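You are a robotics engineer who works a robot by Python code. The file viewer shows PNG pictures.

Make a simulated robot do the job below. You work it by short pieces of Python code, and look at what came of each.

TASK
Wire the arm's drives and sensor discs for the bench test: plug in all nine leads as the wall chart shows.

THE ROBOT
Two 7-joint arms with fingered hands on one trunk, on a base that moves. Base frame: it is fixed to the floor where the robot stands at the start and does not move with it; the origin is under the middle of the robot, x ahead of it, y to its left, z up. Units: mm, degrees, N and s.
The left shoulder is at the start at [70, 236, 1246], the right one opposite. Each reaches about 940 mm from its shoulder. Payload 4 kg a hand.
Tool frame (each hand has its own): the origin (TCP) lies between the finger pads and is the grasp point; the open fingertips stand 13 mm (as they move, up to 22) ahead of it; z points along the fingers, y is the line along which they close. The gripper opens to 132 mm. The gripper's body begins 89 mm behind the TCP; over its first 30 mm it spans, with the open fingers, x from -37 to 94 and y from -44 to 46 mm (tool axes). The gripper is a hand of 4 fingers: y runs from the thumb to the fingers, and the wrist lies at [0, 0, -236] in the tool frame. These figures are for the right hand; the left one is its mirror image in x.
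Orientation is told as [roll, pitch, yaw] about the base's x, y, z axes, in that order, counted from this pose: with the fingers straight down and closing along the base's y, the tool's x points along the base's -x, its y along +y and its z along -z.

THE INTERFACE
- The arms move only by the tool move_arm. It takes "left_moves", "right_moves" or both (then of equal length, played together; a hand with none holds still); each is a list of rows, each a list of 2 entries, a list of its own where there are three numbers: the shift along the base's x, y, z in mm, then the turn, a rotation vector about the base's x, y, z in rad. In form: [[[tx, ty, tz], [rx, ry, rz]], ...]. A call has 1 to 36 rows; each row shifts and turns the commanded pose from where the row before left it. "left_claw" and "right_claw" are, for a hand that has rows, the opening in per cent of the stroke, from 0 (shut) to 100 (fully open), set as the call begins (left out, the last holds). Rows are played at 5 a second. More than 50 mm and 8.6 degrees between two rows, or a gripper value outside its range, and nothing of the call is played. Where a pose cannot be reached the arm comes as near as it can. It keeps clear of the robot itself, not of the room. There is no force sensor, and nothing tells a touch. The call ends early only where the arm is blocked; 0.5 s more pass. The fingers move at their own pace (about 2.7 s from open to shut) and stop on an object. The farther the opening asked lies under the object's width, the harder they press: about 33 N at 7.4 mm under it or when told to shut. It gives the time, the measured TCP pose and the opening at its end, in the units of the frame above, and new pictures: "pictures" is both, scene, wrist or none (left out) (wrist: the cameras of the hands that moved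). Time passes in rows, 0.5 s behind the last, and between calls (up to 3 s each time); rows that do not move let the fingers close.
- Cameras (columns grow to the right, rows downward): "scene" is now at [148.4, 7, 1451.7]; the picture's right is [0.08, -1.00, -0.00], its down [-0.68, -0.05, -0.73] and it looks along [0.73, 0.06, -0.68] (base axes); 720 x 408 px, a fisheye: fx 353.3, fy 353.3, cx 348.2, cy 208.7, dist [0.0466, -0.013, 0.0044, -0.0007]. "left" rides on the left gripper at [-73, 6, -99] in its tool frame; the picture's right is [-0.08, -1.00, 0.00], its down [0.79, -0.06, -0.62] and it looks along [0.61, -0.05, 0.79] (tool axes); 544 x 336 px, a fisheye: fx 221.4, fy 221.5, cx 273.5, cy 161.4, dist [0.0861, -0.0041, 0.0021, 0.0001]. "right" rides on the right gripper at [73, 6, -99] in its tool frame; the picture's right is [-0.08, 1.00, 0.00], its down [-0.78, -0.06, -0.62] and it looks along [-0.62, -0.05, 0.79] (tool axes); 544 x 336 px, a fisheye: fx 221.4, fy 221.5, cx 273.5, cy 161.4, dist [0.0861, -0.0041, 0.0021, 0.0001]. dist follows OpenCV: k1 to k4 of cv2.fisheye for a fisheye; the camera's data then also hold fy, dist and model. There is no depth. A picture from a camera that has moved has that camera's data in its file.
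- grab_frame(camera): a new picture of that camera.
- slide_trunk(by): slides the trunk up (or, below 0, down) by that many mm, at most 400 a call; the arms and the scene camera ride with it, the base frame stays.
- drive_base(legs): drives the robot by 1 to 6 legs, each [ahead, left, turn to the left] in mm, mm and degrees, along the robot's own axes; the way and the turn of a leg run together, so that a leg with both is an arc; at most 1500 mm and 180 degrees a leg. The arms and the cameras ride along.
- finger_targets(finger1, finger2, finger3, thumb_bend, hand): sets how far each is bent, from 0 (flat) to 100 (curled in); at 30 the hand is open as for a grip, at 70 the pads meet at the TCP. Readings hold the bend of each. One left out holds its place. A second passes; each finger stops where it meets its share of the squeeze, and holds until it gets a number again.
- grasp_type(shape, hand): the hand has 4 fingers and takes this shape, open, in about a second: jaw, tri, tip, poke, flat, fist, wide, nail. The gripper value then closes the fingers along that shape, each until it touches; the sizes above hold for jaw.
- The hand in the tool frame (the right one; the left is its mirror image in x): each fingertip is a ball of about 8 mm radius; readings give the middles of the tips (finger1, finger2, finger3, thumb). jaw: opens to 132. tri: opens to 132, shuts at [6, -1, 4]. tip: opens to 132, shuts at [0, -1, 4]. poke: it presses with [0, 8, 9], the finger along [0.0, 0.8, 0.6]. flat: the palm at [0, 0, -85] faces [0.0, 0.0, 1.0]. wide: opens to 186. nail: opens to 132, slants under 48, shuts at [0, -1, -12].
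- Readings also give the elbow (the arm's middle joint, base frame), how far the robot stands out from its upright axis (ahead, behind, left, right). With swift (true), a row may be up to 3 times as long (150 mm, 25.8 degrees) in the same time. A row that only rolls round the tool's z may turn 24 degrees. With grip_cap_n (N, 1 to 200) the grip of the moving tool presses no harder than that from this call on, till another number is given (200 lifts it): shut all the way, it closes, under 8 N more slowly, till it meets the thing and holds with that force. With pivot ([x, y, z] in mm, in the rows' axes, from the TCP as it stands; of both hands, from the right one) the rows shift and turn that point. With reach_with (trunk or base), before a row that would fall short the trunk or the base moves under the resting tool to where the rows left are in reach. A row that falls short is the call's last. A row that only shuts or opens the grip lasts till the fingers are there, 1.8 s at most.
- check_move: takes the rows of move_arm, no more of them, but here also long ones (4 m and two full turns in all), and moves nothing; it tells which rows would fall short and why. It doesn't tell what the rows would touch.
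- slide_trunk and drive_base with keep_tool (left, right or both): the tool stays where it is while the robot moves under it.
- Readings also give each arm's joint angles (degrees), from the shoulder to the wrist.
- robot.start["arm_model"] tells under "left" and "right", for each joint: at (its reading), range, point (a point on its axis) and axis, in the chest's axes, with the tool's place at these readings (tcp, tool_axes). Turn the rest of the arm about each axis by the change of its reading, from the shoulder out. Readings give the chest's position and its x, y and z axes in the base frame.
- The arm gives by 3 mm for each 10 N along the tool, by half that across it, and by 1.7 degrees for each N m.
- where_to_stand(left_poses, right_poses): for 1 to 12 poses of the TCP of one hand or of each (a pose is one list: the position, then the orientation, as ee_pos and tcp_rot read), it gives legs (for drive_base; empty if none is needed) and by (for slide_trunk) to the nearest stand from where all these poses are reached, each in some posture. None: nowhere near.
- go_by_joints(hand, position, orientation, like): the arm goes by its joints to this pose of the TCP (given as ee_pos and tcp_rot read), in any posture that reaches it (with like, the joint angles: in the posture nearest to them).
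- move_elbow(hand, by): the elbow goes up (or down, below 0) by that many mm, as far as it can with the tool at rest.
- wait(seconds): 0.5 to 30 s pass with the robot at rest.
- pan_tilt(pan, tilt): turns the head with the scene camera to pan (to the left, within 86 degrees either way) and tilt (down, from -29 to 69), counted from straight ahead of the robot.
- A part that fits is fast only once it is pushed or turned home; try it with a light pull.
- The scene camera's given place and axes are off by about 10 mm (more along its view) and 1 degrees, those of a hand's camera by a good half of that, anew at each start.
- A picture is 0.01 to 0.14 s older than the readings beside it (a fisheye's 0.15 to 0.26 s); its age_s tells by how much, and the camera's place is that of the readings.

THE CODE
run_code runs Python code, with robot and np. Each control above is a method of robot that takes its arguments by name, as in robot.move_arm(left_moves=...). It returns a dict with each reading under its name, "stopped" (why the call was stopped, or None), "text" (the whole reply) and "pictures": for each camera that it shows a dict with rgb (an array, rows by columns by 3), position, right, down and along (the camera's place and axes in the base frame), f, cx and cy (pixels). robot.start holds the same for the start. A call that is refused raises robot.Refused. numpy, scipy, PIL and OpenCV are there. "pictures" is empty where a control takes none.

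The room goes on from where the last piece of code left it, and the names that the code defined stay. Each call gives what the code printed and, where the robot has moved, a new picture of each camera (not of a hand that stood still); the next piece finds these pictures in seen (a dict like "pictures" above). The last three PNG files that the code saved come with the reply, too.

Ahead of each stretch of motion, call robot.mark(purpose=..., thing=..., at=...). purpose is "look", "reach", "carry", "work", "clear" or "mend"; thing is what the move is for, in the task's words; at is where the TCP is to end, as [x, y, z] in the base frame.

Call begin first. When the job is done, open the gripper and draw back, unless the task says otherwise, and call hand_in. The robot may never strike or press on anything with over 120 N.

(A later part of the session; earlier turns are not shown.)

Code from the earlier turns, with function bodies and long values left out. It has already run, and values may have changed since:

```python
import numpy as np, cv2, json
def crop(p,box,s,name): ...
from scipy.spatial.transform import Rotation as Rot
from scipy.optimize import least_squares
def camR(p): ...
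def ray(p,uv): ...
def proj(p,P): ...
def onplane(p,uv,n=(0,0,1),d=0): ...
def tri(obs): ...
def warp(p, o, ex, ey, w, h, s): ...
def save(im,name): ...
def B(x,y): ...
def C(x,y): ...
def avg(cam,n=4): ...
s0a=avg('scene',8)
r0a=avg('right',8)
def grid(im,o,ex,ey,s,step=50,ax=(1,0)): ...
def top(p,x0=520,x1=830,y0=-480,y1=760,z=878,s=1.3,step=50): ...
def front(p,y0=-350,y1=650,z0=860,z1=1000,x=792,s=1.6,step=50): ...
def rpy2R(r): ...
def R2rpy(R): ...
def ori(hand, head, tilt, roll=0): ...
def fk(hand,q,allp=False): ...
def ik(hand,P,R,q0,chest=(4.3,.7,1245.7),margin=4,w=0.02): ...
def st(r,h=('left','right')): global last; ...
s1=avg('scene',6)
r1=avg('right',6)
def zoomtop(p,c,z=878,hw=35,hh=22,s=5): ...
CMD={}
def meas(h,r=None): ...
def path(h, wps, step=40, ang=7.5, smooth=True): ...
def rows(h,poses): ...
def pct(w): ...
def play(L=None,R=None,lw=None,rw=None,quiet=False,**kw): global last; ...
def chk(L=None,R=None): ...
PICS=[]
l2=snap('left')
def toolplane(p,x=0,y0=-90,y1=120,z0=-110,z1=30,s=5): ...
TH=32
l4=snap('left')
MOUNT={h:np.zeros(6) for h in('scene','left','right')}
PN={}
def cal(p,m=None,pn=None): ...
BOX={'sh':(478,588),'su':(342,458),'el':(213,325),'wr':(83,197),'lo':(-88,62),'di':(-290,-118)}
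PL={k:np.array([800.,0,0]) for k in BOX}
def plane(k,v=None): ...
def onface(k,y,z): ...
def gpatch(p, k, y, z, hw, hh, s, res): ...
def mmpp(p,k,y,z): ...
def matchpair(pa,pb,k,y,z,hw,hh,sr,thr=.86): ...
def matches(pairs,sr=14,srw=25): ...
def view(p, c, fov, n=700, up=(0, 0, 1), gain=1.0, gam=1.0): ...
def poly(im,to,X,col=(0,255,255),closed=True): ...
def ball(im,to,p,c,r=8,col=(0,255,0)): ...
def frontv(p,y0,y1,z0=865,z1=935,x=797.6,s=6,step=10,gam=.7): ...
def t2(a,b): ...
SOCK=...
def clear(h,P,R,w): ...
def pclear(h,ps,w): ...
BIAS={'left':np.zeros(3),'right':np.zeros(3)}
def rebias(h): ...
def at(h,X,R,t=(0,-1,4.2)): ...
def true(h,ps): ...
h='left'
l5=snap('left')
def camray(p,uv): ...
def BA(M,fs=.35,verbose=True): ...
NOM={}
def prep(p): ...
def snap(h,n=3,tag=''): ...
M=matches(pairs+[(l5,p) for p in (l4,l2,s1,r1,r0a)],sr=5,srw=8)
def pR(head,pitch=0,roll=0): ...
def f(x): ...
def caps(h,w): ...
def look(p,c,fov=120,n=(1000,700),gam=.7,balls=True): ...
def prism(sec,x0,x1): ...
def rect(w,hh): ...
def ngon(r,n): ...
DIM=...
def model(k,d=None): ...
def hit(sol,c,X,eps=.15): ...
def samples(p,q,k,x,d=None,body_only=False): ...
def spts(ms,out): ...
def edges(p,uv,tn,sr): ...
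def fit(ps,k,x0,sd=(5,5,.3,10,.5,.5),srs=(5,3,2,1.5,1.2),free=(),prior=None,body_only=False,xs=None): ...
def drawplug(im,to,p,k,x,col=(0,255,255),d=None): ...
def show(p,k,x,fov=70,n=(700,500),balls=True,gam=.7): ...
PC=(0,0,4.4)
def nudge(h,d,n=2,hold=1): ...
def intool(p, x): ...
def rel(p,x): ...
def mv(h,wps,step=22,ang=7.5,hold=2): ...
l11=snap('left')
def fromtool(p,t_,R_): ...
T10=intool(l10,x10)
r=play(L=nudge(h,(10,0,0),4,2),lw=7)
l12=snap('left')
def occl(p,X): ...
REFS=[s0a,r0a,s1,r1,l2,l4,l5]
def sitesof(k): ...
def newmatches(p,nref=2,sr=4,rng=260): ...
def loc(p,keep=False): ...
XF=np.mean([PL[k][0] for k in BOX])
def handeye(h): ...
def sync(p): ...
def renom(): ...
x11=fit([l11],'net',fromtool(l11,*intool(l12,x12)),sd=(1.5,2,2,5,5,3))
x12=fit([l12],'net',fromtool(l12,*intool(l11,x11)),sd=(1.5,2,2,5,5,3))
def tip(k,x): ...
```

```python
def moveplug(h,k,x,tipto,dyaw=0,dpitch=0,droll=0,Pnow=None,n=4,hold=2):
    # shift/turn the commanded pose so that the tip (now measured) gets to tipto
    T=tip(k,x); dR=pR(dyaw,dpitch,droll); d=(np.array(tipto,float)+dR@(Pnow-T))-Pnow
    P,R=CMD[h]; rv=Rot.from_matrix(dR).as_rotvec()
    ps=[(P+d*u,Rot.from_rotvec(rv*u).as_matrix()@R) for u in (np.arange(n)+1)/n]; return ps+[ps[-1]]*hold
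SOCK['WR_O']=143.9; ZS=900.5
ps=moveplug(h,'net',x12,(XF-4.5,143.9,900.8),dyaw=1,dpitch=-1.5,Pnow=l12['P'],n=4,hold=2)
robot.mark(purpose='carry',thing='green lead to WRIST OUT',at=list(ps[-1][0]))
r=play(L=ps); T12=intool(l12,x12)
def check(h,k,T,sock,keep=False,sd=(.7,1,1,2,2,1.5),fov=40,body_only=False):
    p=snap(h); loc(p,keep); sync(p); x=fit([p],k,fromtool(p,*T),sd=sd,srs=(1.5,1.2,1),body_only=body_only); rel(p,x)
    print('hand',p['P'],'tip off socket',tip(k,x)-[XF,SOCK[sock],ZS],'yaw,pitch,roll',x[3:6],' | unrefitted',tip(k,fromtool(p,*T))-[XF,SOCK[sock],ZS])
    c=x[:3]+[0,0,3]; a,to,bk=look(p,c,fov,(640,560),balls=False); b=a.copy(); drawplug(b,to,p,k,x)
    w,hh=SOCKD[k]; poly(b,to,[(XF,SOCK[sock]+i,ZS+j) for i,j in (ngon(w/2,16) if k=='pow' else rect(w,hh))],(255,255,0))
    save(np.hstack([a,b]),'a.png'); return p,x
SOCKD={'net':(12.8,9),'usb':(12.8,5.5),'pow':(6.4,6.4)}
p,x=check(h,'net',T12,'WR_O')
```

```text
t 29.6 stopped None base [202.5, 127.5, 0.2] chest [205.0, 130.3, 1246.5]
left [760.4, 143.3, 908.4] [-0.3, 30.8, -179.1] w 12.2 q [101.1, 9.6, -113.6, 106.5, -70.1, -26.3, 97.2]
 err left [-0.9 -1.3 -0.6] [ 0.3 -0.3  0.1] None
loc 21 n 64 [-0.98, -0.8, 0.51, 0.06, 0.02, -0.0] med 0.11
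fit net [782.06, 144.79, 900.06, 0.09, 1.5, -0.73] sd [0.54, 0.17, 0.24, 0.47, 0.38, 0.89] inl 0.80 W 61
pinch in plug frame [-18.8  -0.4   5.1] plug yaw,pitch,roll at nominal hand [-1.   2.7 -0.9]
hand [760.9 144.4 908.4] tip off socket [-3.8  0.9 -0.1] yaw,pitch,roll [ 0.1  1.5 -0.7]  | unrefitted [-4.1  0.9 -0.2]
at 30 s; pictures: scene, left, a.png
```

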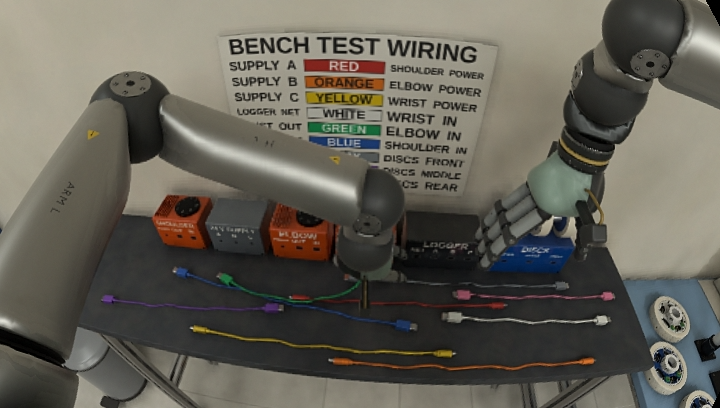

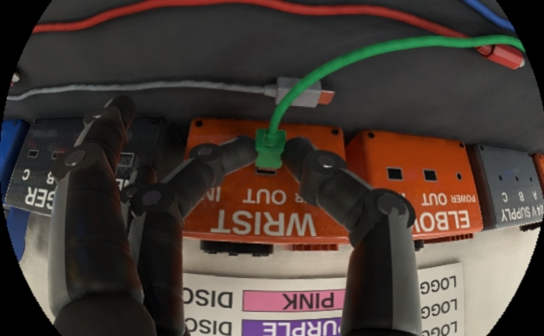

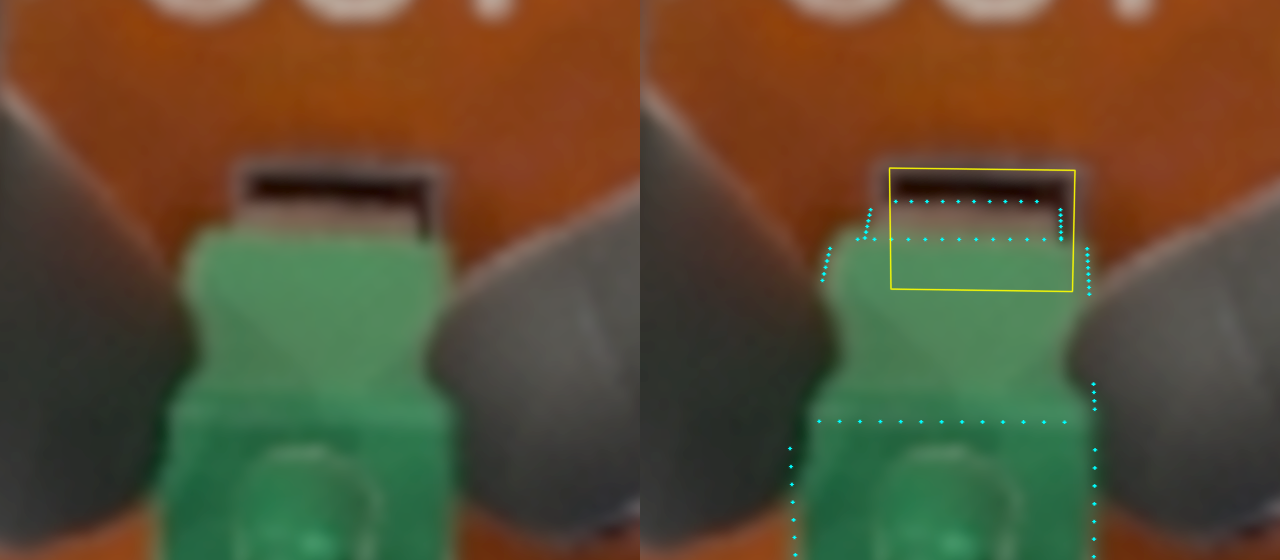

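```python
T=intool(p,x); P,R=CMD[h]
ps=[(P+[1.5,-.9,.4],R),(P+[3.2,-.9,.4],R),(P+[5.3,-.9,.4],R),(P+[7.5,-.9,.4],R)]; ps+=[ps[-1]]
robot.mark(purpose='work',thing='green lead into WRIST OUT',at=list(ps[-1][0]))
r=play(L=ps); p,x=check(h,'net',T,'WR_O')
```

```text
t 31.1 stopped None base [202.4, 127.5, 0.2] chest [204.5, 130.2, 1246.5]
left [768.5, 142.3, 908.1] [-0.3, 30.8, -179.1] w 12.7 q [101.0, 9.7, -113.5, 105.0, -69.5, -25.8, 95.6]
 err left [-0.3 -1.4 -1.3] [ 0.3 -0.3  0.1] None
loc 22 n 70 [-0.22, -0.59, 0.3, -0.05, 0.01, 0.01] med 0.16
fit net [789.13, 143.78, 901.16, 0.38, 2.09, -0.26] sd [0.56, 0.24, 0.24, 0.62, 0.52, 0.95] inl 0.78 W 48
pinch in plug frame [-19.2  -0.2   5.1] plug yaw,pitch,roll at nominal hand [-0.6  3.3 -0.3]
hand [767.5 143.4 909.4] tip off socket [ 3.2 -0.   1.1] yaw,pitch,roll [ 0.4  2.1 -0.3]  | unrefitted [ 2.8 -0.1  0.8]
at 31 s; pictures: scene, left, a.png
```

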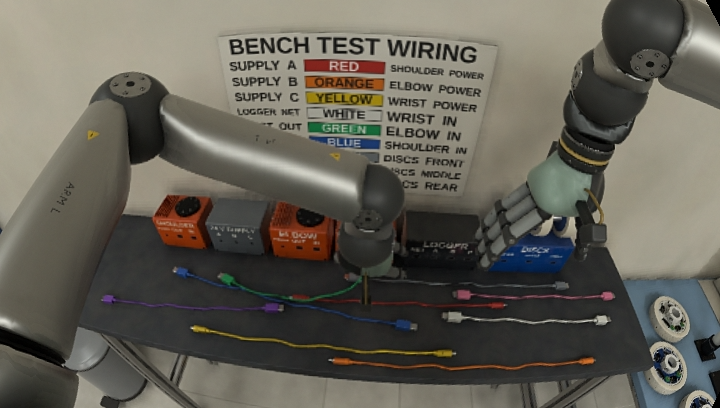

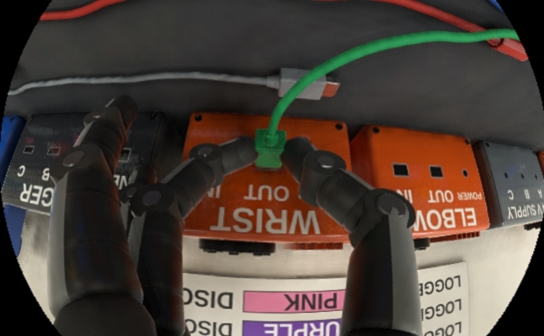

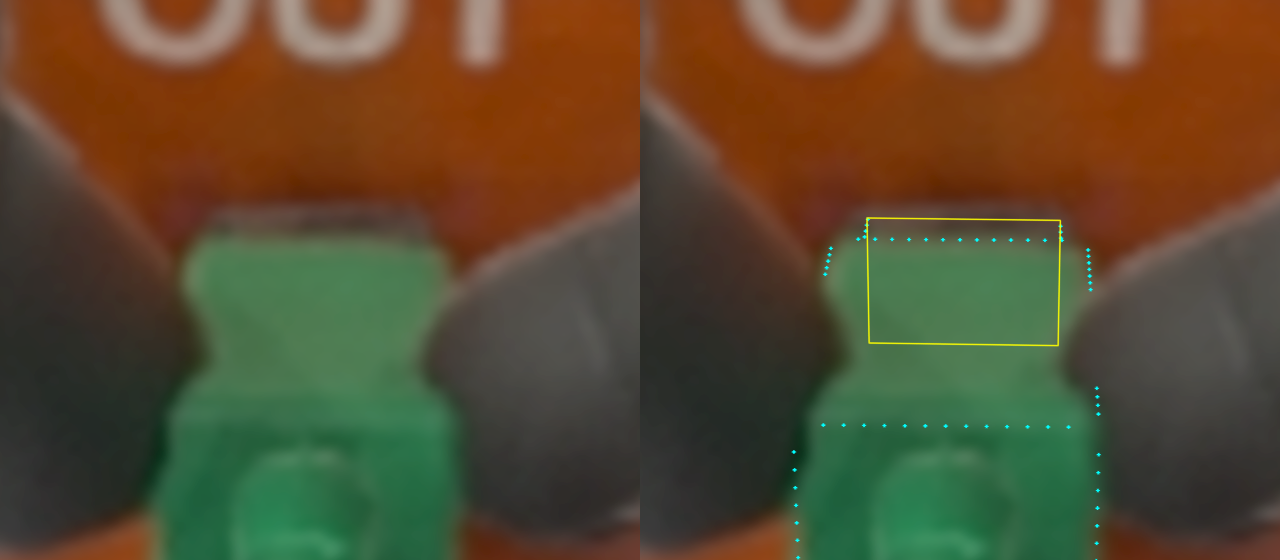

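```python
robot.mark(purpose='work',thing='green lead into WRIST OUT',at=list(CMD[h][0]+[9,0,0]))
r=robot.finger_targets(finger1=0,finger3=0,hand='left'); st(r,('left',)); print(r['left_fingertips'],r['left_bend'])
T=intool(p,x); p,x=check(h,'net',T,'WR_O')
```

```text
t 32.0 stopped None base [202.5, 127.5, 0.2] chest [204.5, 130.2, 1246.5]
left [768.5, 142.3, 908.1] [-0.3, 30.8, -179.1] w 103.5 q [101.0, 9.7, -113.5, 105.0, -69.4, -25.8, 95.6]
[[-23.6, 100.3, -10.9], [-0.4, 12.4, 4.1], [22.5, 97.8, -8.1], [-0.3, -15.1, 3.0]] [3.0, 68.0, 5.0, 66.0]
loc 23 n 59 [-0.35, -0.63, 0.53, -0.04, 0.03, 0.01] med 0.12
fit net [789.32, 143.67, 901.15, 0.3, 2.18, 0.12] sd [0.57, 0.26, 0.24, 0.68, 0.52, 1.01] inl 0.71 W 49
pinch in plug frame [-19.1  -0.2   5. ] plug yaw,pitch,roll at nominal hand [-0.8  3.4  0. ]
hand [767.7 143.3 909.2] tip off socket [ 3.4 -0.2  1.1] yaw,pitch,roll [0.3 2.2 0.1]  | unrefitted [ 3.4 -0.1  1. ]
at 32 s; pictures: scene, left, a.png
```

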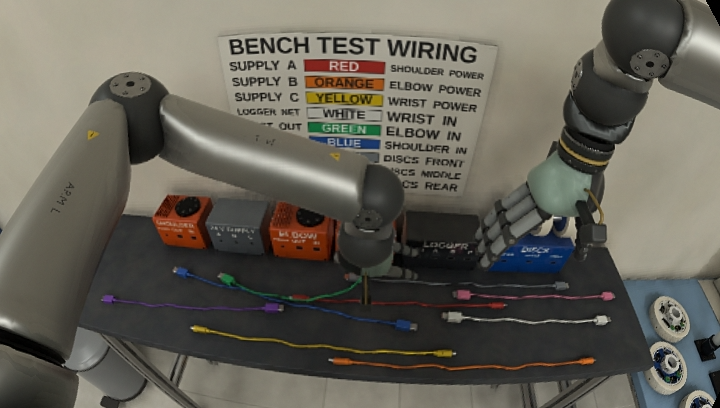

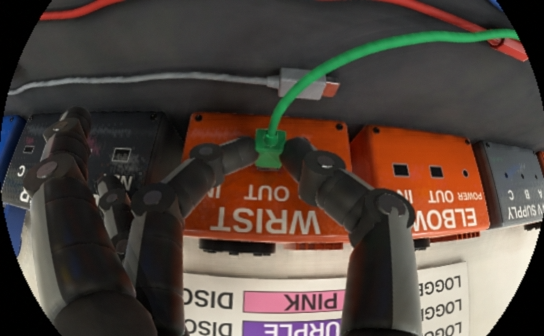

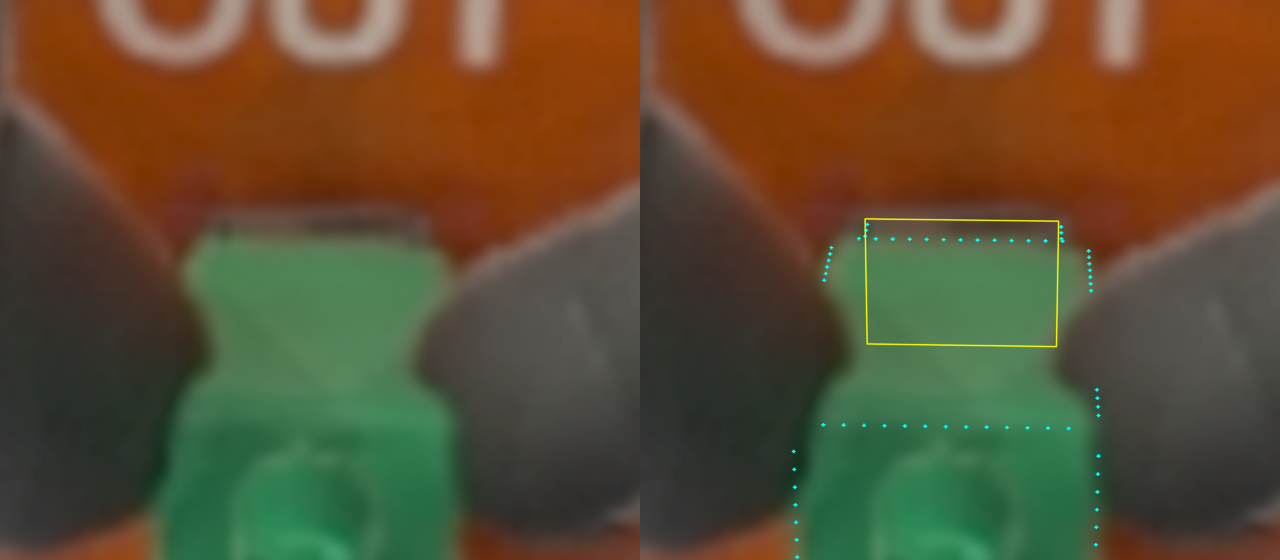

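```python
T=intool(p,x)
r=play(L=nudge(h,(12,0,-.6),5,1)); print(r['left_fingertips'],r['left_bend']); p,x=check(h,'net',T,'WR_O',sd=(1.5,1,1,3,3,1.5),fov=60)
```

```text
t 33.6 stopped None base [202.4, 127.5, 0.2] chest [202.0, 128.7, 1247.7]
left [777.9, 142.4, 908.7] [-0.2, 30.6, -179.1] w 104.0 q [100.6, 9.8, -113.5, 103.0, -68.5, -25.2, 93.3]
 err left [-2.9 -1.3 -0.1] [ 0.2 -0.1  0. ] None
[[-23.6, 100.3, -10.9], [-0.4, 12.4, 4.1], [22.5, 100.6, -11.1], [-0.3, -15.1, 3.0]] [3.0, 68.0, 1.0, 66.0]
loc 24 n 56 [0.96, -0.05, -0.31, -0.02, -0.07, -0.02] med 0.13
fit net [797.52, 144.03, 900.71, 1.06, 3.21, 0.9] sd [0.81, 0.24, 0.31, 0.62, 0.57, 0.96] inl 0.80 W 47
pinch in plug frame [-18.7  -0.3   4.9] plug yaw,pitch,roll at nominal hand [0.1 4.6 0.7]
hand [776.4 143.3 908.3] tip off socket [11.6  0.4  0.9] yaw,pitch,roll [1.1 3.2 0.9]  | unrefitted [12.  -0.3  0.1]
at 34 s; pictures: scene, left, a.png
```

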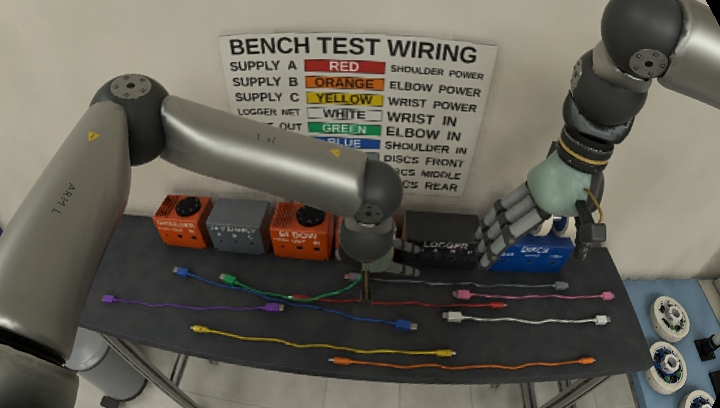

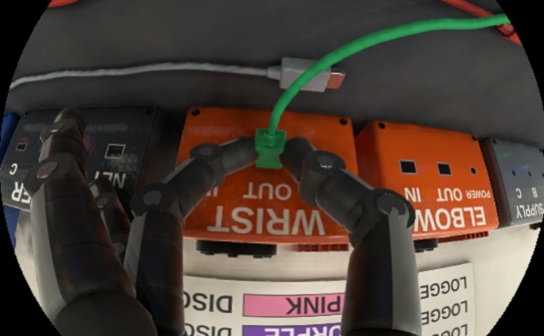

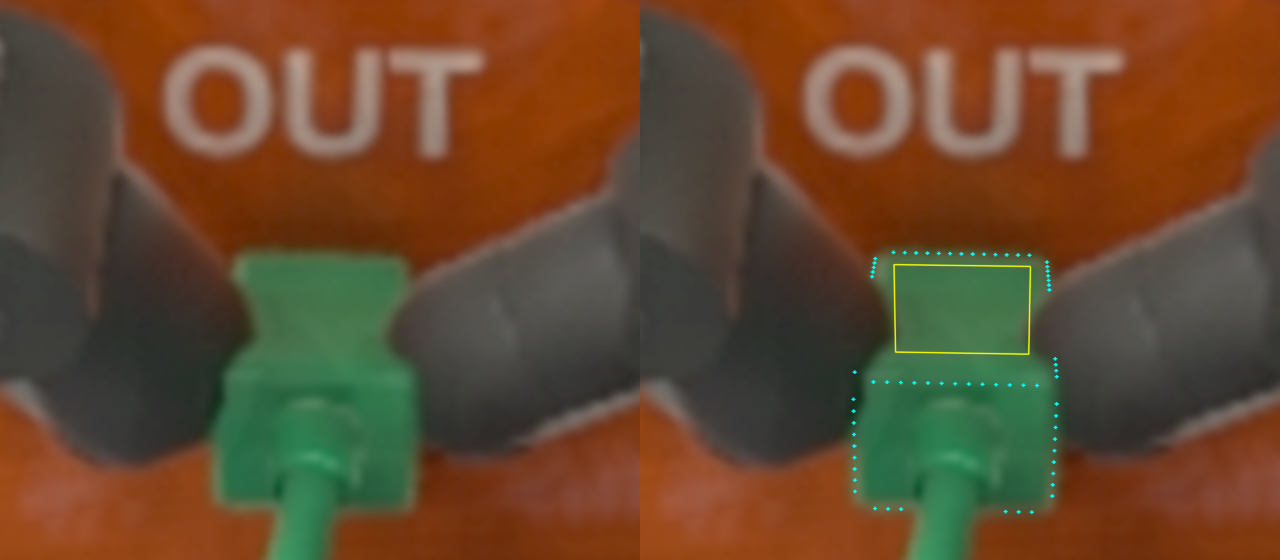

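```python
T=intool(p,x); P,R=CMD[h]; R_=pR(-1.5,1.0)@R; Pn=P+R@PC-R_@PC
r=play(L=[(Pn,R_)]*2); p,x=check(h,'net',T,'WR_O',sd=(1.5,1,1,3,3,1.5),fov=60); pa=p
r=play(L=nudge(h,(-5,0,0),2,2)); p,x=check(h,'net',intool(p,x),'WR_O',sd=(1.5,1,1,3,3,1.5),fov=60)
save(np.hstack([front(cal(q),115,175,875,925,XF,10,5) for q in(pa,p)]),'b.png')
```

```text
t 34.1 stopped None base [202.5, 127.5, 0.2] chest [201.9, 129.1, 1247.7]
left [778.4, 142.7, 908.3] [0.2, 31.4, 179.9] w 104.0 q [100.6, 10.5, -113.8, 103.9, -67.4, -26.5, 92.2]
 err left [-2.3 -1.  -0.5] [-0.2  0.1  0.3] None
loc 25 n 59 [-1.09, -0.34, -0.31, 0.22, 0.32, -0.08] med 0.15
fit net [798.1, 143.83, 901.27, 0.17, 3.56, 1.04] sd [0.82, 0.32, 0.69, 0.78, 1.32, 1.04] inl 0.70 W 35
pinch in plug frame [-18.7  -0.3   4.8] plug yaw,pitch,roll at nominal hand [-0.   4.4  1.2]
hand [776.8 143.4 908.7] tip off socket [12.2 -0.   1.5] yaw,pitch,roll [0.2 3.6 1. ]  | unrefitted [12.1  0.   1.6]
t 35.5 stopped None base [202.5, 127.5, 0.2] chest [205.8, 128.7, 1246.2]
left [777.6, 142.9, 908.5] [0.1, 31.7, 180.0] w 104.1 q [100.7, 10.5, -113.7, 104.7, -67.9, -27.1, 93.1]
 err left [ 1.9 -0.8 -0.3] [-0.1 -0.2  0.4] None
loc 26 n 60 [-0.05, 0.33, 1.03, -0.03, -0.11, 0.04] med 0.15
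fit net [799.15, 144.17, 901.04, 0.54, 4.38, 0.51] sd [0.85, 0.29, 0.68, 0.78, 1.49, 1.14] inl 0.69 W 35
pinch in plug frame [-19.9  -0.2   5.1] plug yaw,pitch,roll at nominal hand [0.6 4.7 0.7]
hand [776.6 143.7 908.3] tip off socket [13.2  0.4  1.5] yaw,pitch,roll [0.5 4.4 0.5]  | unrefitted [12.   0.1  1.5]
at 36 s; pictures: scene, a.png, b.png
```

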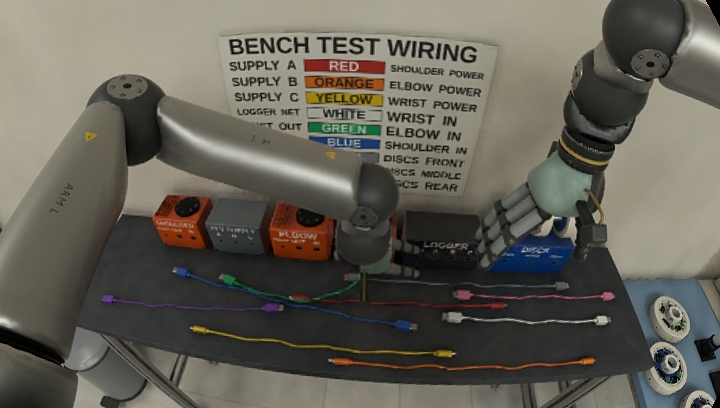

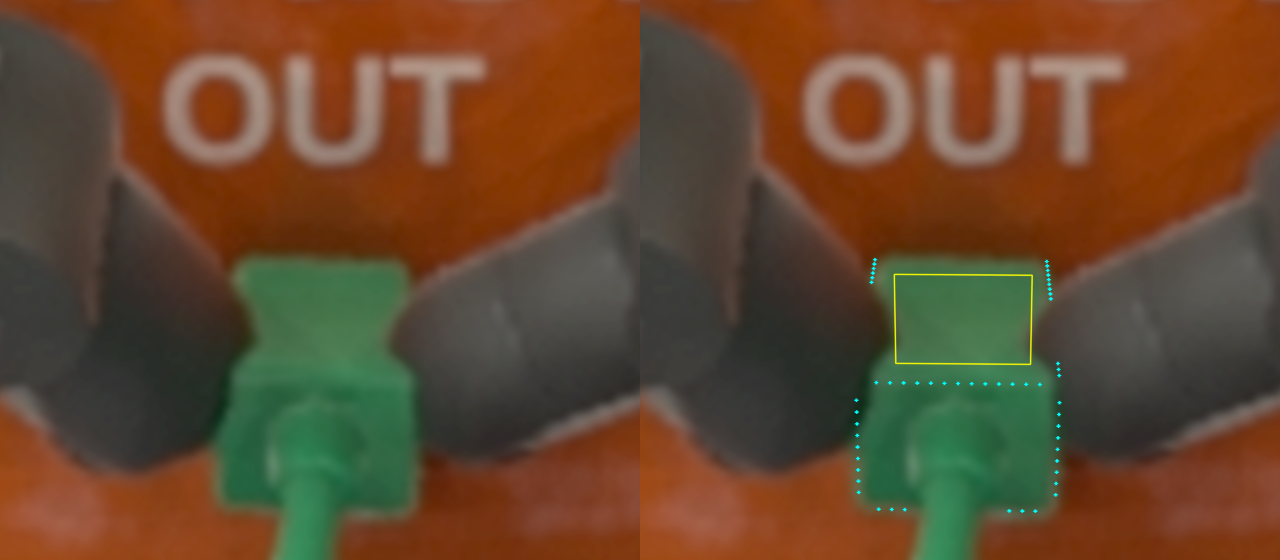

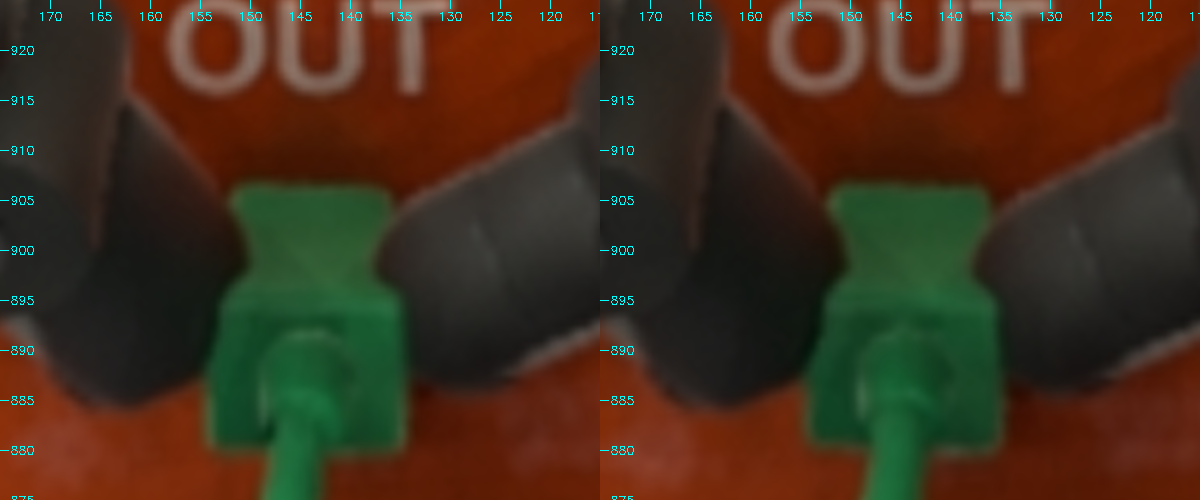

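```python
print('caster',onplane(cal(s0a),(38,338),d=0),'bin pedal',onplane(cal(s0a),(104,357),d=20),'table leg',onplane(cal(s0a),(187,366),d=0),onplane(cal(s0a),(467,397),d=0))
print('cab corner', tri([(cal(s0a),(38,332)),(cal(s1),(36,371))]))
def reach(h,P,hd,ch,q0=None,tilt=None):
    q0=np.array([102,25,-120,100,-55,0,60.-hd*(1 if h=='right' else -1)]) if q0 is None else q0
    q,e=ik(h,P,ori(h,hd,tilt or TH),q0,ch); return q.round(),round(e,1)
for yb in(330,380,420):
    print('base',yb)
    for P,hd in[((720,410,875),68),((722,525,875),80),((697,255,875),90),((778,242,908),0),((778,522,908),0),((778,594,908),0),((778,454,908),0)]:
        print(P,hd,*reach('right',P,hd,(204,yb,1246)))
```

```text
caster [ 503.6 1709.7    0. ] bin pedal [ 524.6 1195.6   20. ] table leg [594.8 760.1   0. ] [ 589.7 -453.6    0. ]
cab corner (array([ 525.1, 1687.9,   39.5]), [array([-0.1, -0. ]), array([0.1, 0. ])])
base 330
(720, 410, 875) 68 [  90.   21. -110.  103.  -39.  -10.    9.] 0.0
(722, 525, 875) 80 [  87.    4. -105.   84.  -42.   -1.   -1.] 0.0
(697, 255, 875) 90 [  94.   44. -115.  107.  -39.   11.  -26.] 0.0
(778, 242, 908) 0 [ 104.   21. -120.  112.  -61.  -28.   87.] 0.0
(778, 522, 908) 0 [ 83. -19. -93.  62. -80. -37.  78.] 2.4
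(778, 594, 908) 0 [ 43. -19. -61.  71.  -8. -89. -19.] 32.3
(778, 454, 908) 0 [ 100.  -13. -115.   82.  -68.  -18.   96.] 0.0
base 380
(720, 410, 875) 68 [  91.   29. -112.  107.  -37.   -9.    5.] 0.0
(722, 525, 875) 80 [  88.   12. -107.   91.  -41.   -1.   -2.] 0.0
(697, 255, 875) 90 [  95.   50. -117.  107.  -40.   14.  -31.] 0.0
(778, 242, 908) 0 [ 105.   30. -122.  115.  -58.  -29.   81.] 0.0
(778, 522, 908) 0 [ 100.  -16. -114.   78.  -68.  -17.   95.] 0.0
(778, 594, 908) 0 [ 77. -19. -85.  60. -80. -46.  71.] 15.2
(778, 454, 908) 0 [ 101.   -5. -115.   91.  -67.  -21.   96.] 0.0
base 420
(720, 410, 875) 68 [  92.   35. -114.  110.  -36.   -7.    2.] 0.0
(722, 525, 875) 80 [  89.   18. -108.   96.  -40.   -1.   -4.] 0.0
(697, 255, 875) 90 [  97.   54. -119.  107.  -41.   17.  -36.] 0.0
(778, 242, 908) 0 [ 106.   37. -124.  117.  -55.  -30.   74.] 0.0
(778, 522, 908) 0 [ 101.   -9. -115.   86.  -67.  -19.   96.] 0.0
(778, 594, 908) 0 [  94.  -19. -108.   69.  -73.  -22.   89.] 0.0
(778, 454, 908) 0 [ 102.    2. -116.   98.  -66.  -23.   96.] 0.0
at 36 s; pictures: none, as the robot has not moved
```

```python
def release(h,back=2.5,w=25):
    P,R=CMD[h]; robot.mark(purpose='clear',thing='plug',at=list(P+[-15,0,35]))
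    a={'lw' if h=='left' else 'rw':w}
    return play(**{'L' if h=='left' else 'R':[(P+[back,0,0],R)]*4},**a,quiet=True)
r=release('left'); print(r['left_fingertips'],r['left_bend'],r['left_grip_width'],r['left_shape'])
P,R=CMD['left']
if r['left_grip_width']>20 and r['left_fingertips'][1][1]-r['left_fingertips'][3][1]>38:
    a=path('left',[(P+[-12,0,24],R)],step=12); sv=CMD['left']; CMD['left']=a[-1]
    b=path('left',[(P+[-60,25,85],R),((560,480,1070),ori('left',-30,TH))],step=45); CMD['left']=sv
    robot.mark(purpose='clear',thing='green lead',at=[560,480,1070])
    r=play(L=a+b)
    s13=snap('scene'); save(top(cal(s13),z=867,y0=-100,y1=740,s=1.8),'b.png')
    robot.mark(purpose='reach',thing='green lead, left plug',at=[636,234,1120])
    r=robot.drive_base(legs=[[0,320,0]]); st(r)
```

```text
[[-22.8, 97.9, -8.4], [0.5, 21.4, 4.9], [23.1, 101.8, -11.5], [0.2, -22.2, 3.7]] [5.0, 62.0, 2.0, 62.0] 27.2 tip
t 39.1 stopped None base [202.5, 127.5, 0.2] chest [204.5, 131.2, 1243.4]
left [662.1, 284.6, 1020.9] [0.2, 31.7, 169.3] w 27.1 q [114.3, 45.0, -103.4, 144.3, -77.1, -18.6, 87.7]
 err left [ 102.1 -195.4  -49.1] [-0.1  0.3 19.2] None
t 41.1 stopped None base [201.8, 453.8, 0.2] chest [203.5, 457.8, 1244.3]
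left [660.5, 609.0, 1019.3] [0.1, 31.6, 169.1] w 27.1 q [114.3, 44.4, -103.5, 144.1, -77.2, -18.6, 88.0]
right [633.7, 240.0, 1121.3] [-0.2, 0.1, 0.0] w 131.9 q [136.6, 44.3, -112.0, 121.2, -83.9, 33.6, 72.3]
at 41 s; pictures: scene, right, left, b.png
```

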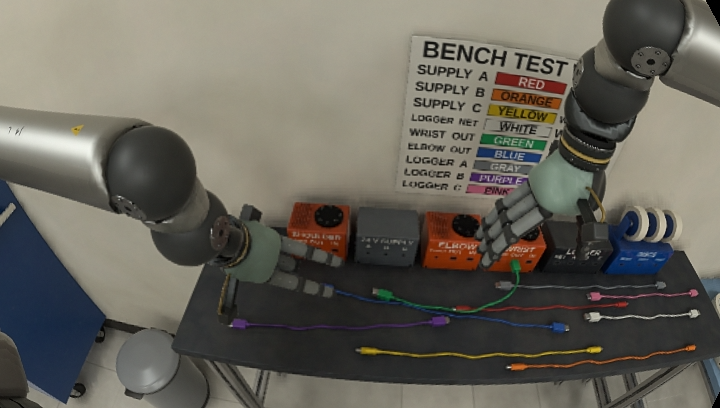

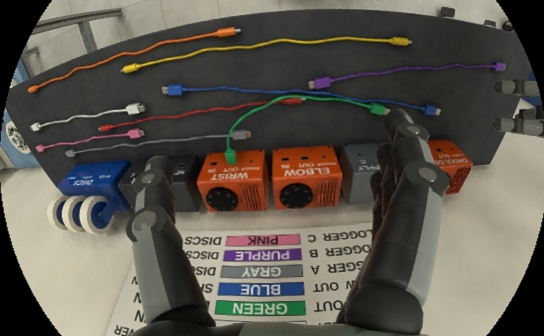

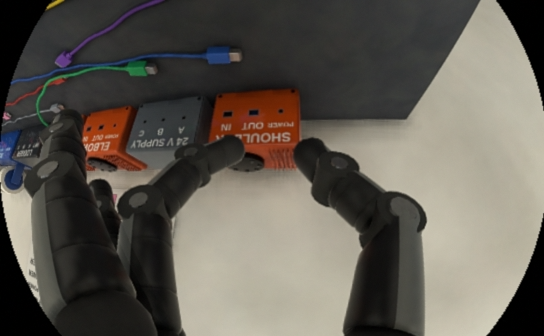

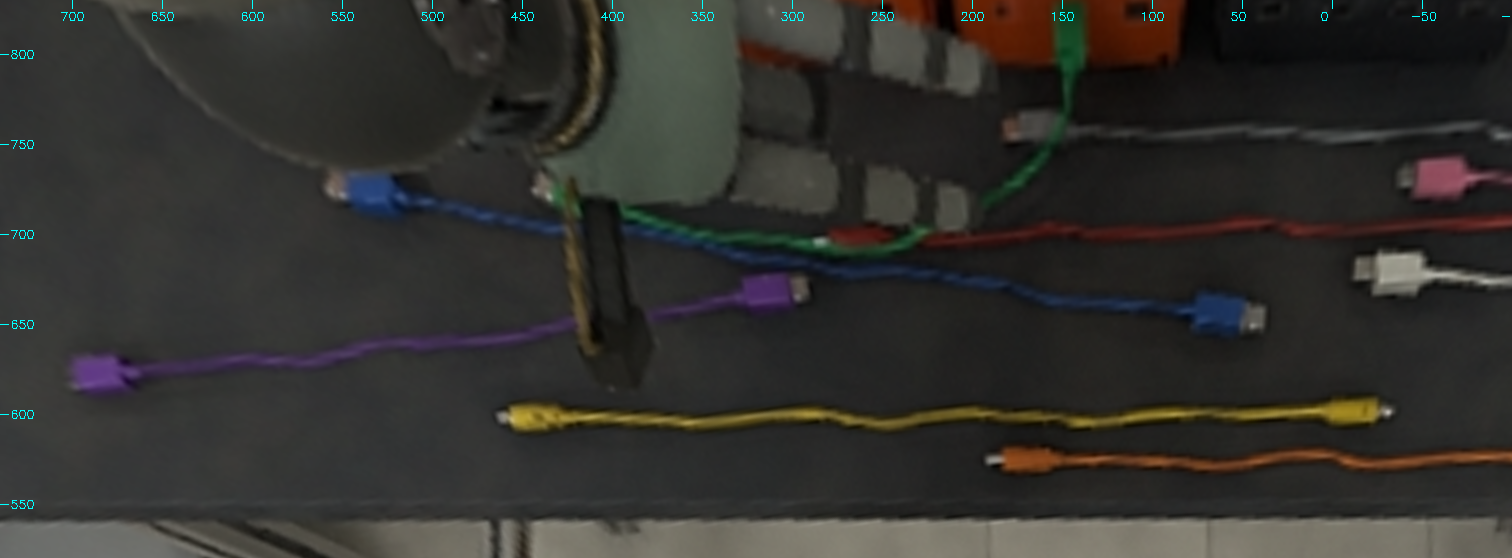

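```python
def reset(h): CMD[h]=meas(h); BIAS[h]=np.zeros(3)
for k in('left','right'): reset(k)
r2=snap('right'); s14=snap('scene'); l14=snap('left')
def chk(L=None,R=None):
    n=max(len(L or []),len(R or [])); a={}
    for h,ps in(('left',L),('right',R)):
        if ps: a[h+'_moves']=rows(h,list(ps)+[ps[-1]]*(n-len(ps)))
    t=robot.check_move(**a)['text']; ok=t.startswith('every row is in reach')
    if not ok: print(t)
    return ok
def go(L=None,R=None,**kw):
    if not chk(L,R): raise RuntimeError('not in reach')
    return play(L=L,R=R,**kw)
def chain(h,*segs):
    sv=CMD[h]; out=[]
    for wps,step in segs:
        out+=path(h,wps,step); CMD[h]=out[-1]
    CMD[h]=sv; return out
TH=33
xs=fit([s14,r2,l14],'net',[727,432,867.4,70,0,0],sd=(8,8,.3,10,.3,.3),srs=(3,2,1.5,1))
save(np.hstack([show(p,'net',xs,fov=90,n=(450,450),balls=False) for p in(s14,r2,l14)]),'a.png')
G=xs[:3]+pR(*xs[3:6])@[-19,0,0]; h='right'; Rg=ori(h,xs[3],TH)
ps=chain(h,([at(h,G+pR(xs[3])@[-12,0,48],Rg,PC)],24)); ps+=[ps[-1]]*2
pl=path('left',[((650,830,1040),ori('left',-20,TH))],step=30)
pclear(h,ps,26); print(len(ps),len(pl),chk(L=pl,R=ps))
robot.mark(purpose='reach',thing='green lead, left plug',at=list(G))
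r=robot.grasp_type(shape='tip',hand='right')
r=go(L=pl,R=ps,rw=26); r3=snap('right'); print(r['right_fingertips'])
```

```text
fit net [722.18, 431.9, 867.19, 73.92, -0.01, -0.05] sd [0.26, 0.26, 0.22, 0.99, 0.29, 0.3] inl 0.64 W 196
clear (box,table) {'thumb': (32.1, 44.2), 'finger': (96.6, 45.3), 'rear': (130.4, 46.8), 'front': (126.1, 71.9), 'cam': (94.7, 85.1), 'palm': (73.6, 132.0)}
left hand would fall short: row 1, 2, 3 (row 1: joint 4, 5 at its end (1 is at the shoulder); short by 18.0 mm and 1.0 degrees; another posture of the arm reaches the last pose; with reach_with the robot looks for a place from which the rows are in reach)
left fingertips at the last pose, as now bent (base frame): [[592.0, 739.0, 1039.0], [647.0, 805.0, 1037.0], [628.0, 725.0, 1064.0], [661.0, 846.0, 1039.0]]
right fingertips at the last pose, as now bent (base frame): [[637.0, 401.0, 903.0], [642.0, 420.0, 915.0], [647.0, 438.0, 928.0], [785.0, 378.0, 916.0]]
14 8 False
left hand would fall short: row 1, 2, 3 (row 1: joint 4, 5 at its end (1 is at the shoulder); short by 18.0 mm and 1.0 degrees; another posture of the arm reaches the last pose; with reach_with the robot looks for a place from which the rows are in reach)
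left fingertips at the last pose, as now bent (base frame): [[592.0, 739.0, 1039.0], [647.0, 805.0, 1037.0], [628.0, 725.0, 1064.0], [661.0, 846.0, 1039.0]]
right fingertips at the last pose, as now bent (base frame): [[608.0, 400.0, 916.0], [642.0, 420.0, 915.0], [619.0, 437.0, 941.0], [786.0, 378.0, 916.0]]
Traceback (most recent call last):
  File "code38", line 29, in <module>
    r=go(L=pl,R=ps,rw=26); r3=snap('right'); print(r['right_fingertips'])
  File "code38", line 13, in go
    if not chk(L,R): raise RuntimeError('not in reach')
                     ^^^^^^^^^^^^^^^^^^^^^^^^^^^^^^^^^^
RuntimeError: not in reach
at 42 s; pictures: scene, right, left, a.png
```

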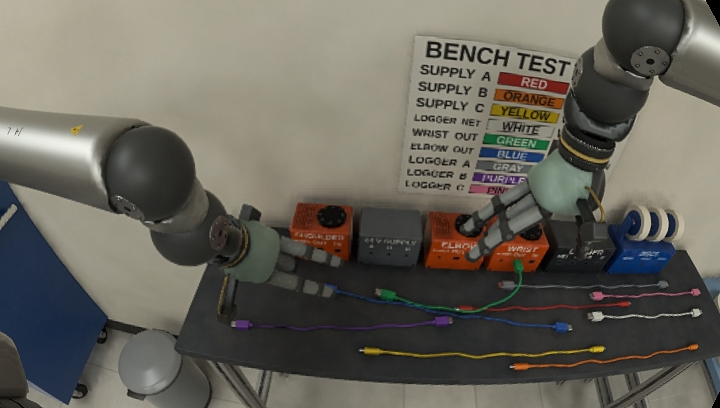

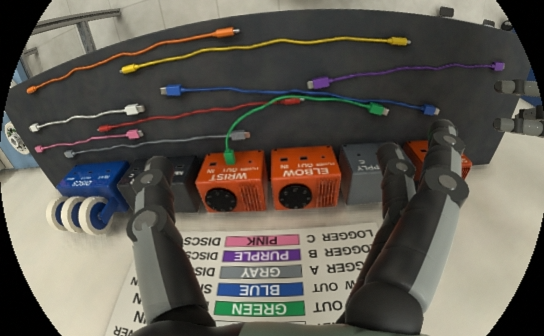

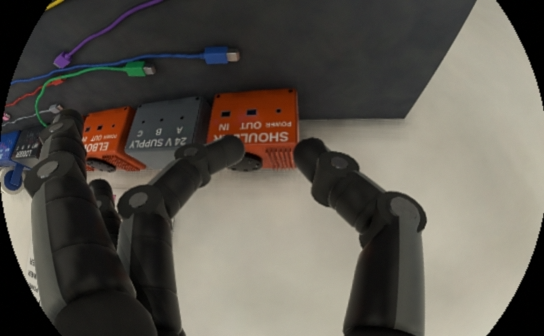

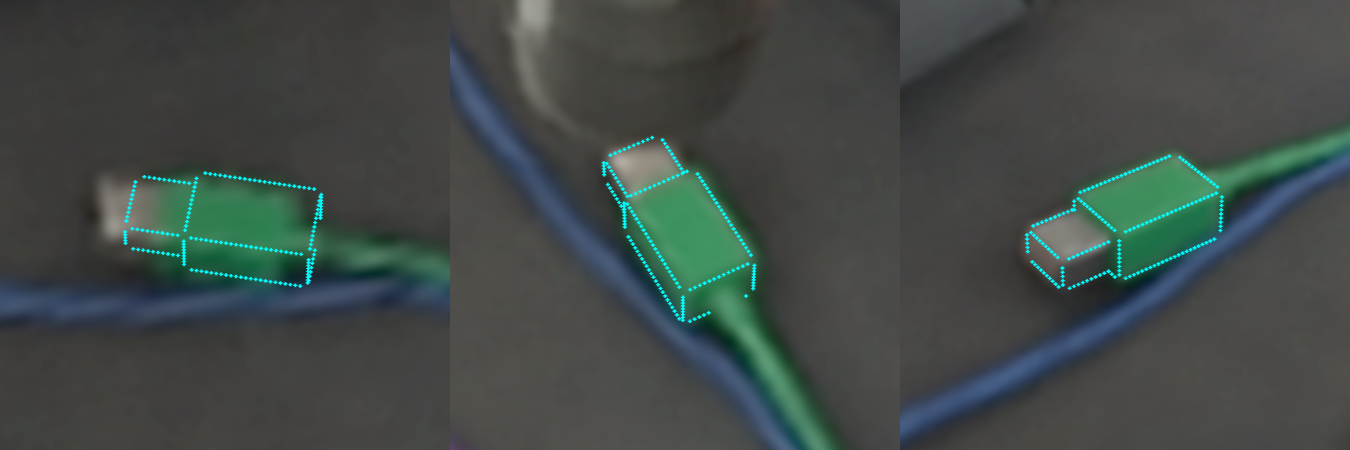

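```python
for k in('left','right'): reset(k)
st(last)
r2=snap('right'); s14=snap('scene'); l14=snap('left')
pl=path('left',[((672,660,1020),ori('left',-12,22)),((660,840,1040),ori('left',-20,15))],step=30)
ps=chain(h,([at(h,G+pR(xs[3])@[-12,0,48],Rg,PC)],24)); ps+=[ps[-1]]*2
r=go(L=pl,R=ps,rw=26); r3=snap('right'); print(r['right_fingertips'])
crop(r3,(0,0,544,336),2.6,'b.png')
```

```text
t 41.1 stopped None base [201.8, 453.8, 0.2] chest [203.5, 457.8, 1244.3]
left [660.5, 609.0, 1019.3] [0.1, 31.6, 169.1] w 27.1 q [114.3, 44.4, -103.5, 144.1, -77.2, -18.6, 88.0]
right [633.7, 240.0, 1121.3] [-0.2, 0.1, 0.0] w 131.9 q [136.6, 44.3, -112.0, 121.2, -83.9, 33.6, 72.3]
t 45.8 stopped None base [201.8, 453.8, 0.2] chest [203.5, 454.3, 1244.3]
left [661.0, 837.3, 1041.6] [0.0, 15.1, 159.9] w 27.1 q [131.6, 78.5, -116.4, 122.8, -83.9, 8.3, 24.2]
right [712.6, 395.5, 919.0] [-0.1, -33.1, 73.8] w 26.5 q [104.1, 43.0, -120.8, 115.4, -33.5, 2.6, -3.4]
 err left [ 1.  -2.7  1.6] [-0.  -0.1 -0.1] None
 err right [-0.3 -4.3  0.1] [ 0.1 -0.1 -0.2] None
[[23.3, 103.2, -12.5], [-0.1, 20.8, 5.0], [-22.8, 102.6, -11.8], [0.2, -23.2, 3.4]]
at 46 s; pictures: scene, right, left, b.png
```

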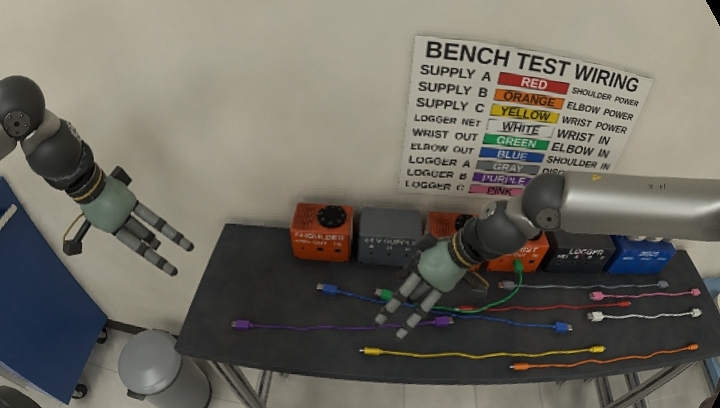

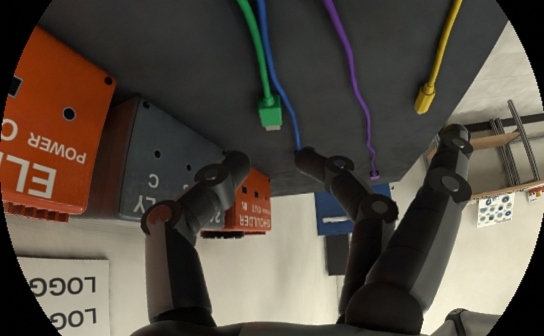

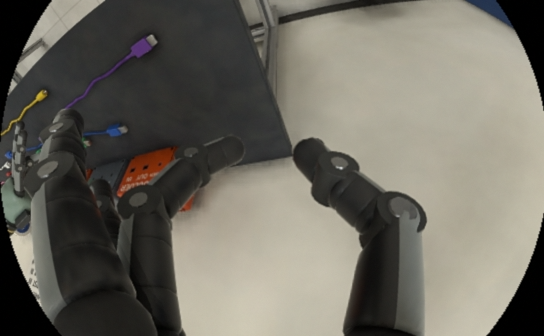

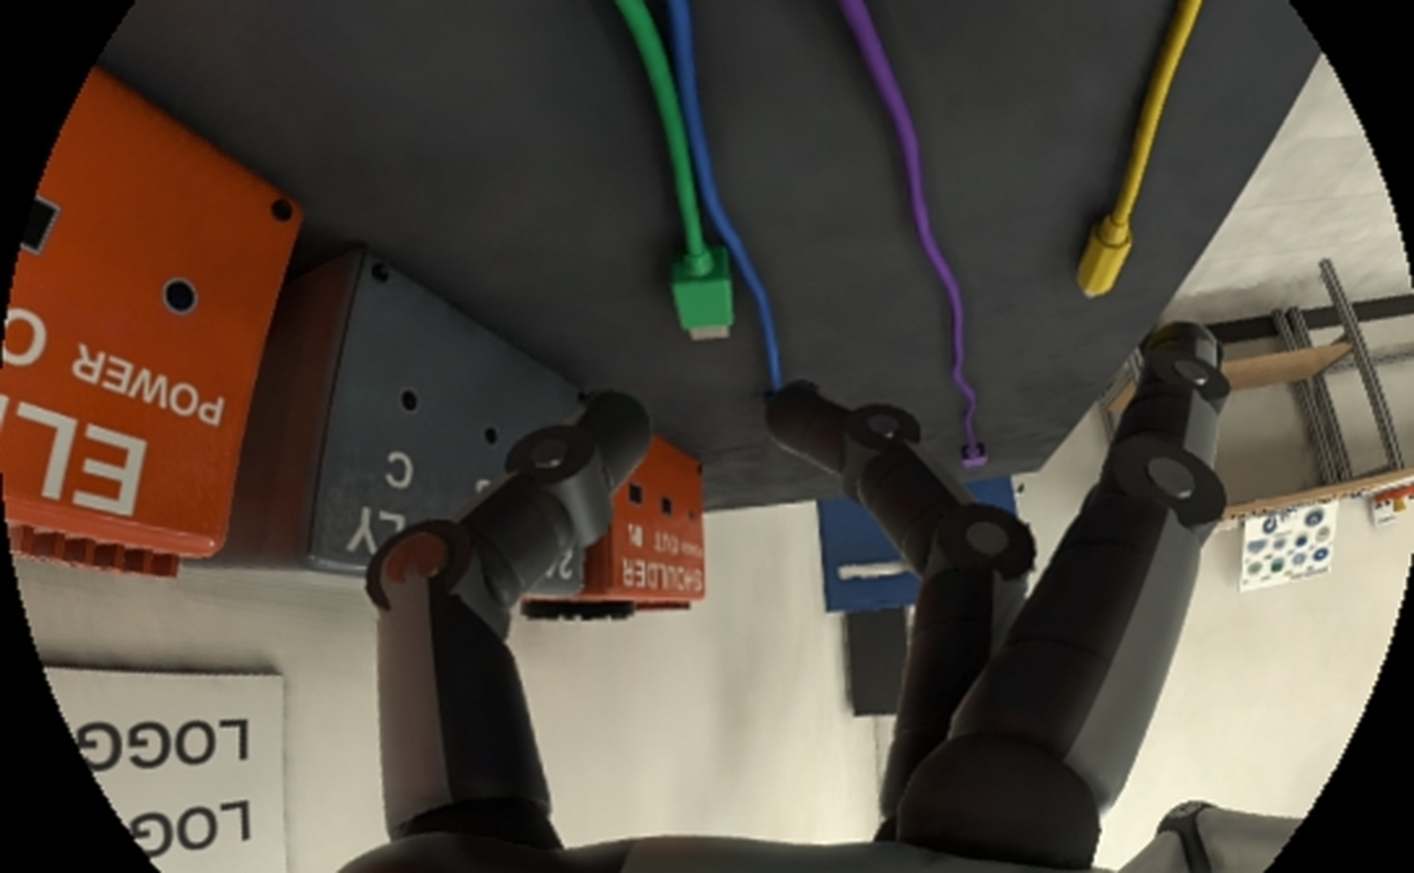

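```python
ps_=[p for p in PICS if p['hand']=='left' and 'P' in p and p['id']<27]
RnL=Rot.from_matrix(np.array([p.get('R0',p['R']).T@camR(p) for p in ps_])).mean().as_matrix()
NOM['left']=(RnL,np.array([-73.4,6.0,-98.6]))
Mx=np.diag([-1.,1,1]); RnR=Mx@RnL@Mx; NOM['right']=(RnR,np.array([73.4,6.0,-98.6])); print(np.round(RnR,3).tolist(),np.round(r3['R'].T@camR(r3),3).tolist())
for p in(r3,r2,l14,s14):
    m=newmatches(p,nref=3,sr=5,rng=800); M.extend(m); print(p['id'],sum(len(a[3]) for a in m))
BA(M)
sync(r3)
im,to,bk=view(cal(r3),r3['P'],80,(1200,500),up=-r3['R'][:,2],gam=.55)
for t_,rr in(((0,26/2+8,4.8),8),((0,-26/2-9.7,3.7),9.7)): ball(im,to,cal(r3),r3['P']+r3['R']@t_,rr)
save(im,'a.png'); print(r3['P'],r3['P0'])
```

```text
[[-0.077, -0.785, -0.615], [0.997, -0.061, -0.047], [-0.001, -0.617, 0.787]] [[-0.074, -0.786, -0.614], [0.997, -0.06, -0.043], [-0.003, -0.616, 0.788]]
34 38
31 129
33 83
32 81
n 826 median px 0.15 balls [ 0.4 -0.  -0.5 -0.5]
scene [0.02, 10.16, -11.07, 0.04, -0.41, -0.83] sd [0.69, 1.21, 0.63, 0.1, 0.06, 0.06]
left [2.86, 0.95, 8.85, 0.73, -0.14, 0.62] sd [0.26, 0.37, 0.35, 0.06, 0.05, 0.05]
right [2.87, -6.28, -7.54, 0.12, -0.39, 0.06] sd [0.45, 0.5, 0.45, 0.06, 0.06, 0.06]
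{'sh': [797.16, -0.16], 'su': [797.37, 0.09], 'el': [797.69, 0.07], 'wr': [797.99, -0.05], 'lo': [798.16, 0.06], 'di': [798.02, -0.06], 'wall': [892.67, 0.06]}
{31: [0.6, 0.4, -0.2, -0.1, 0.1, -0.0], 32: [-0.1, -0.2, -0.1, 0.1, -0.0, -0.0], 33: [0.5, 0.1, -0.2, 0.0, 0.0, 0.0], 34: [-1.0, -0.4, 0.5, -0.0, -0.1, 0.0]}
[713.8 395.4 919.1] [712.6 395.5 919. ]
at 46 s; pictures: a.png
```

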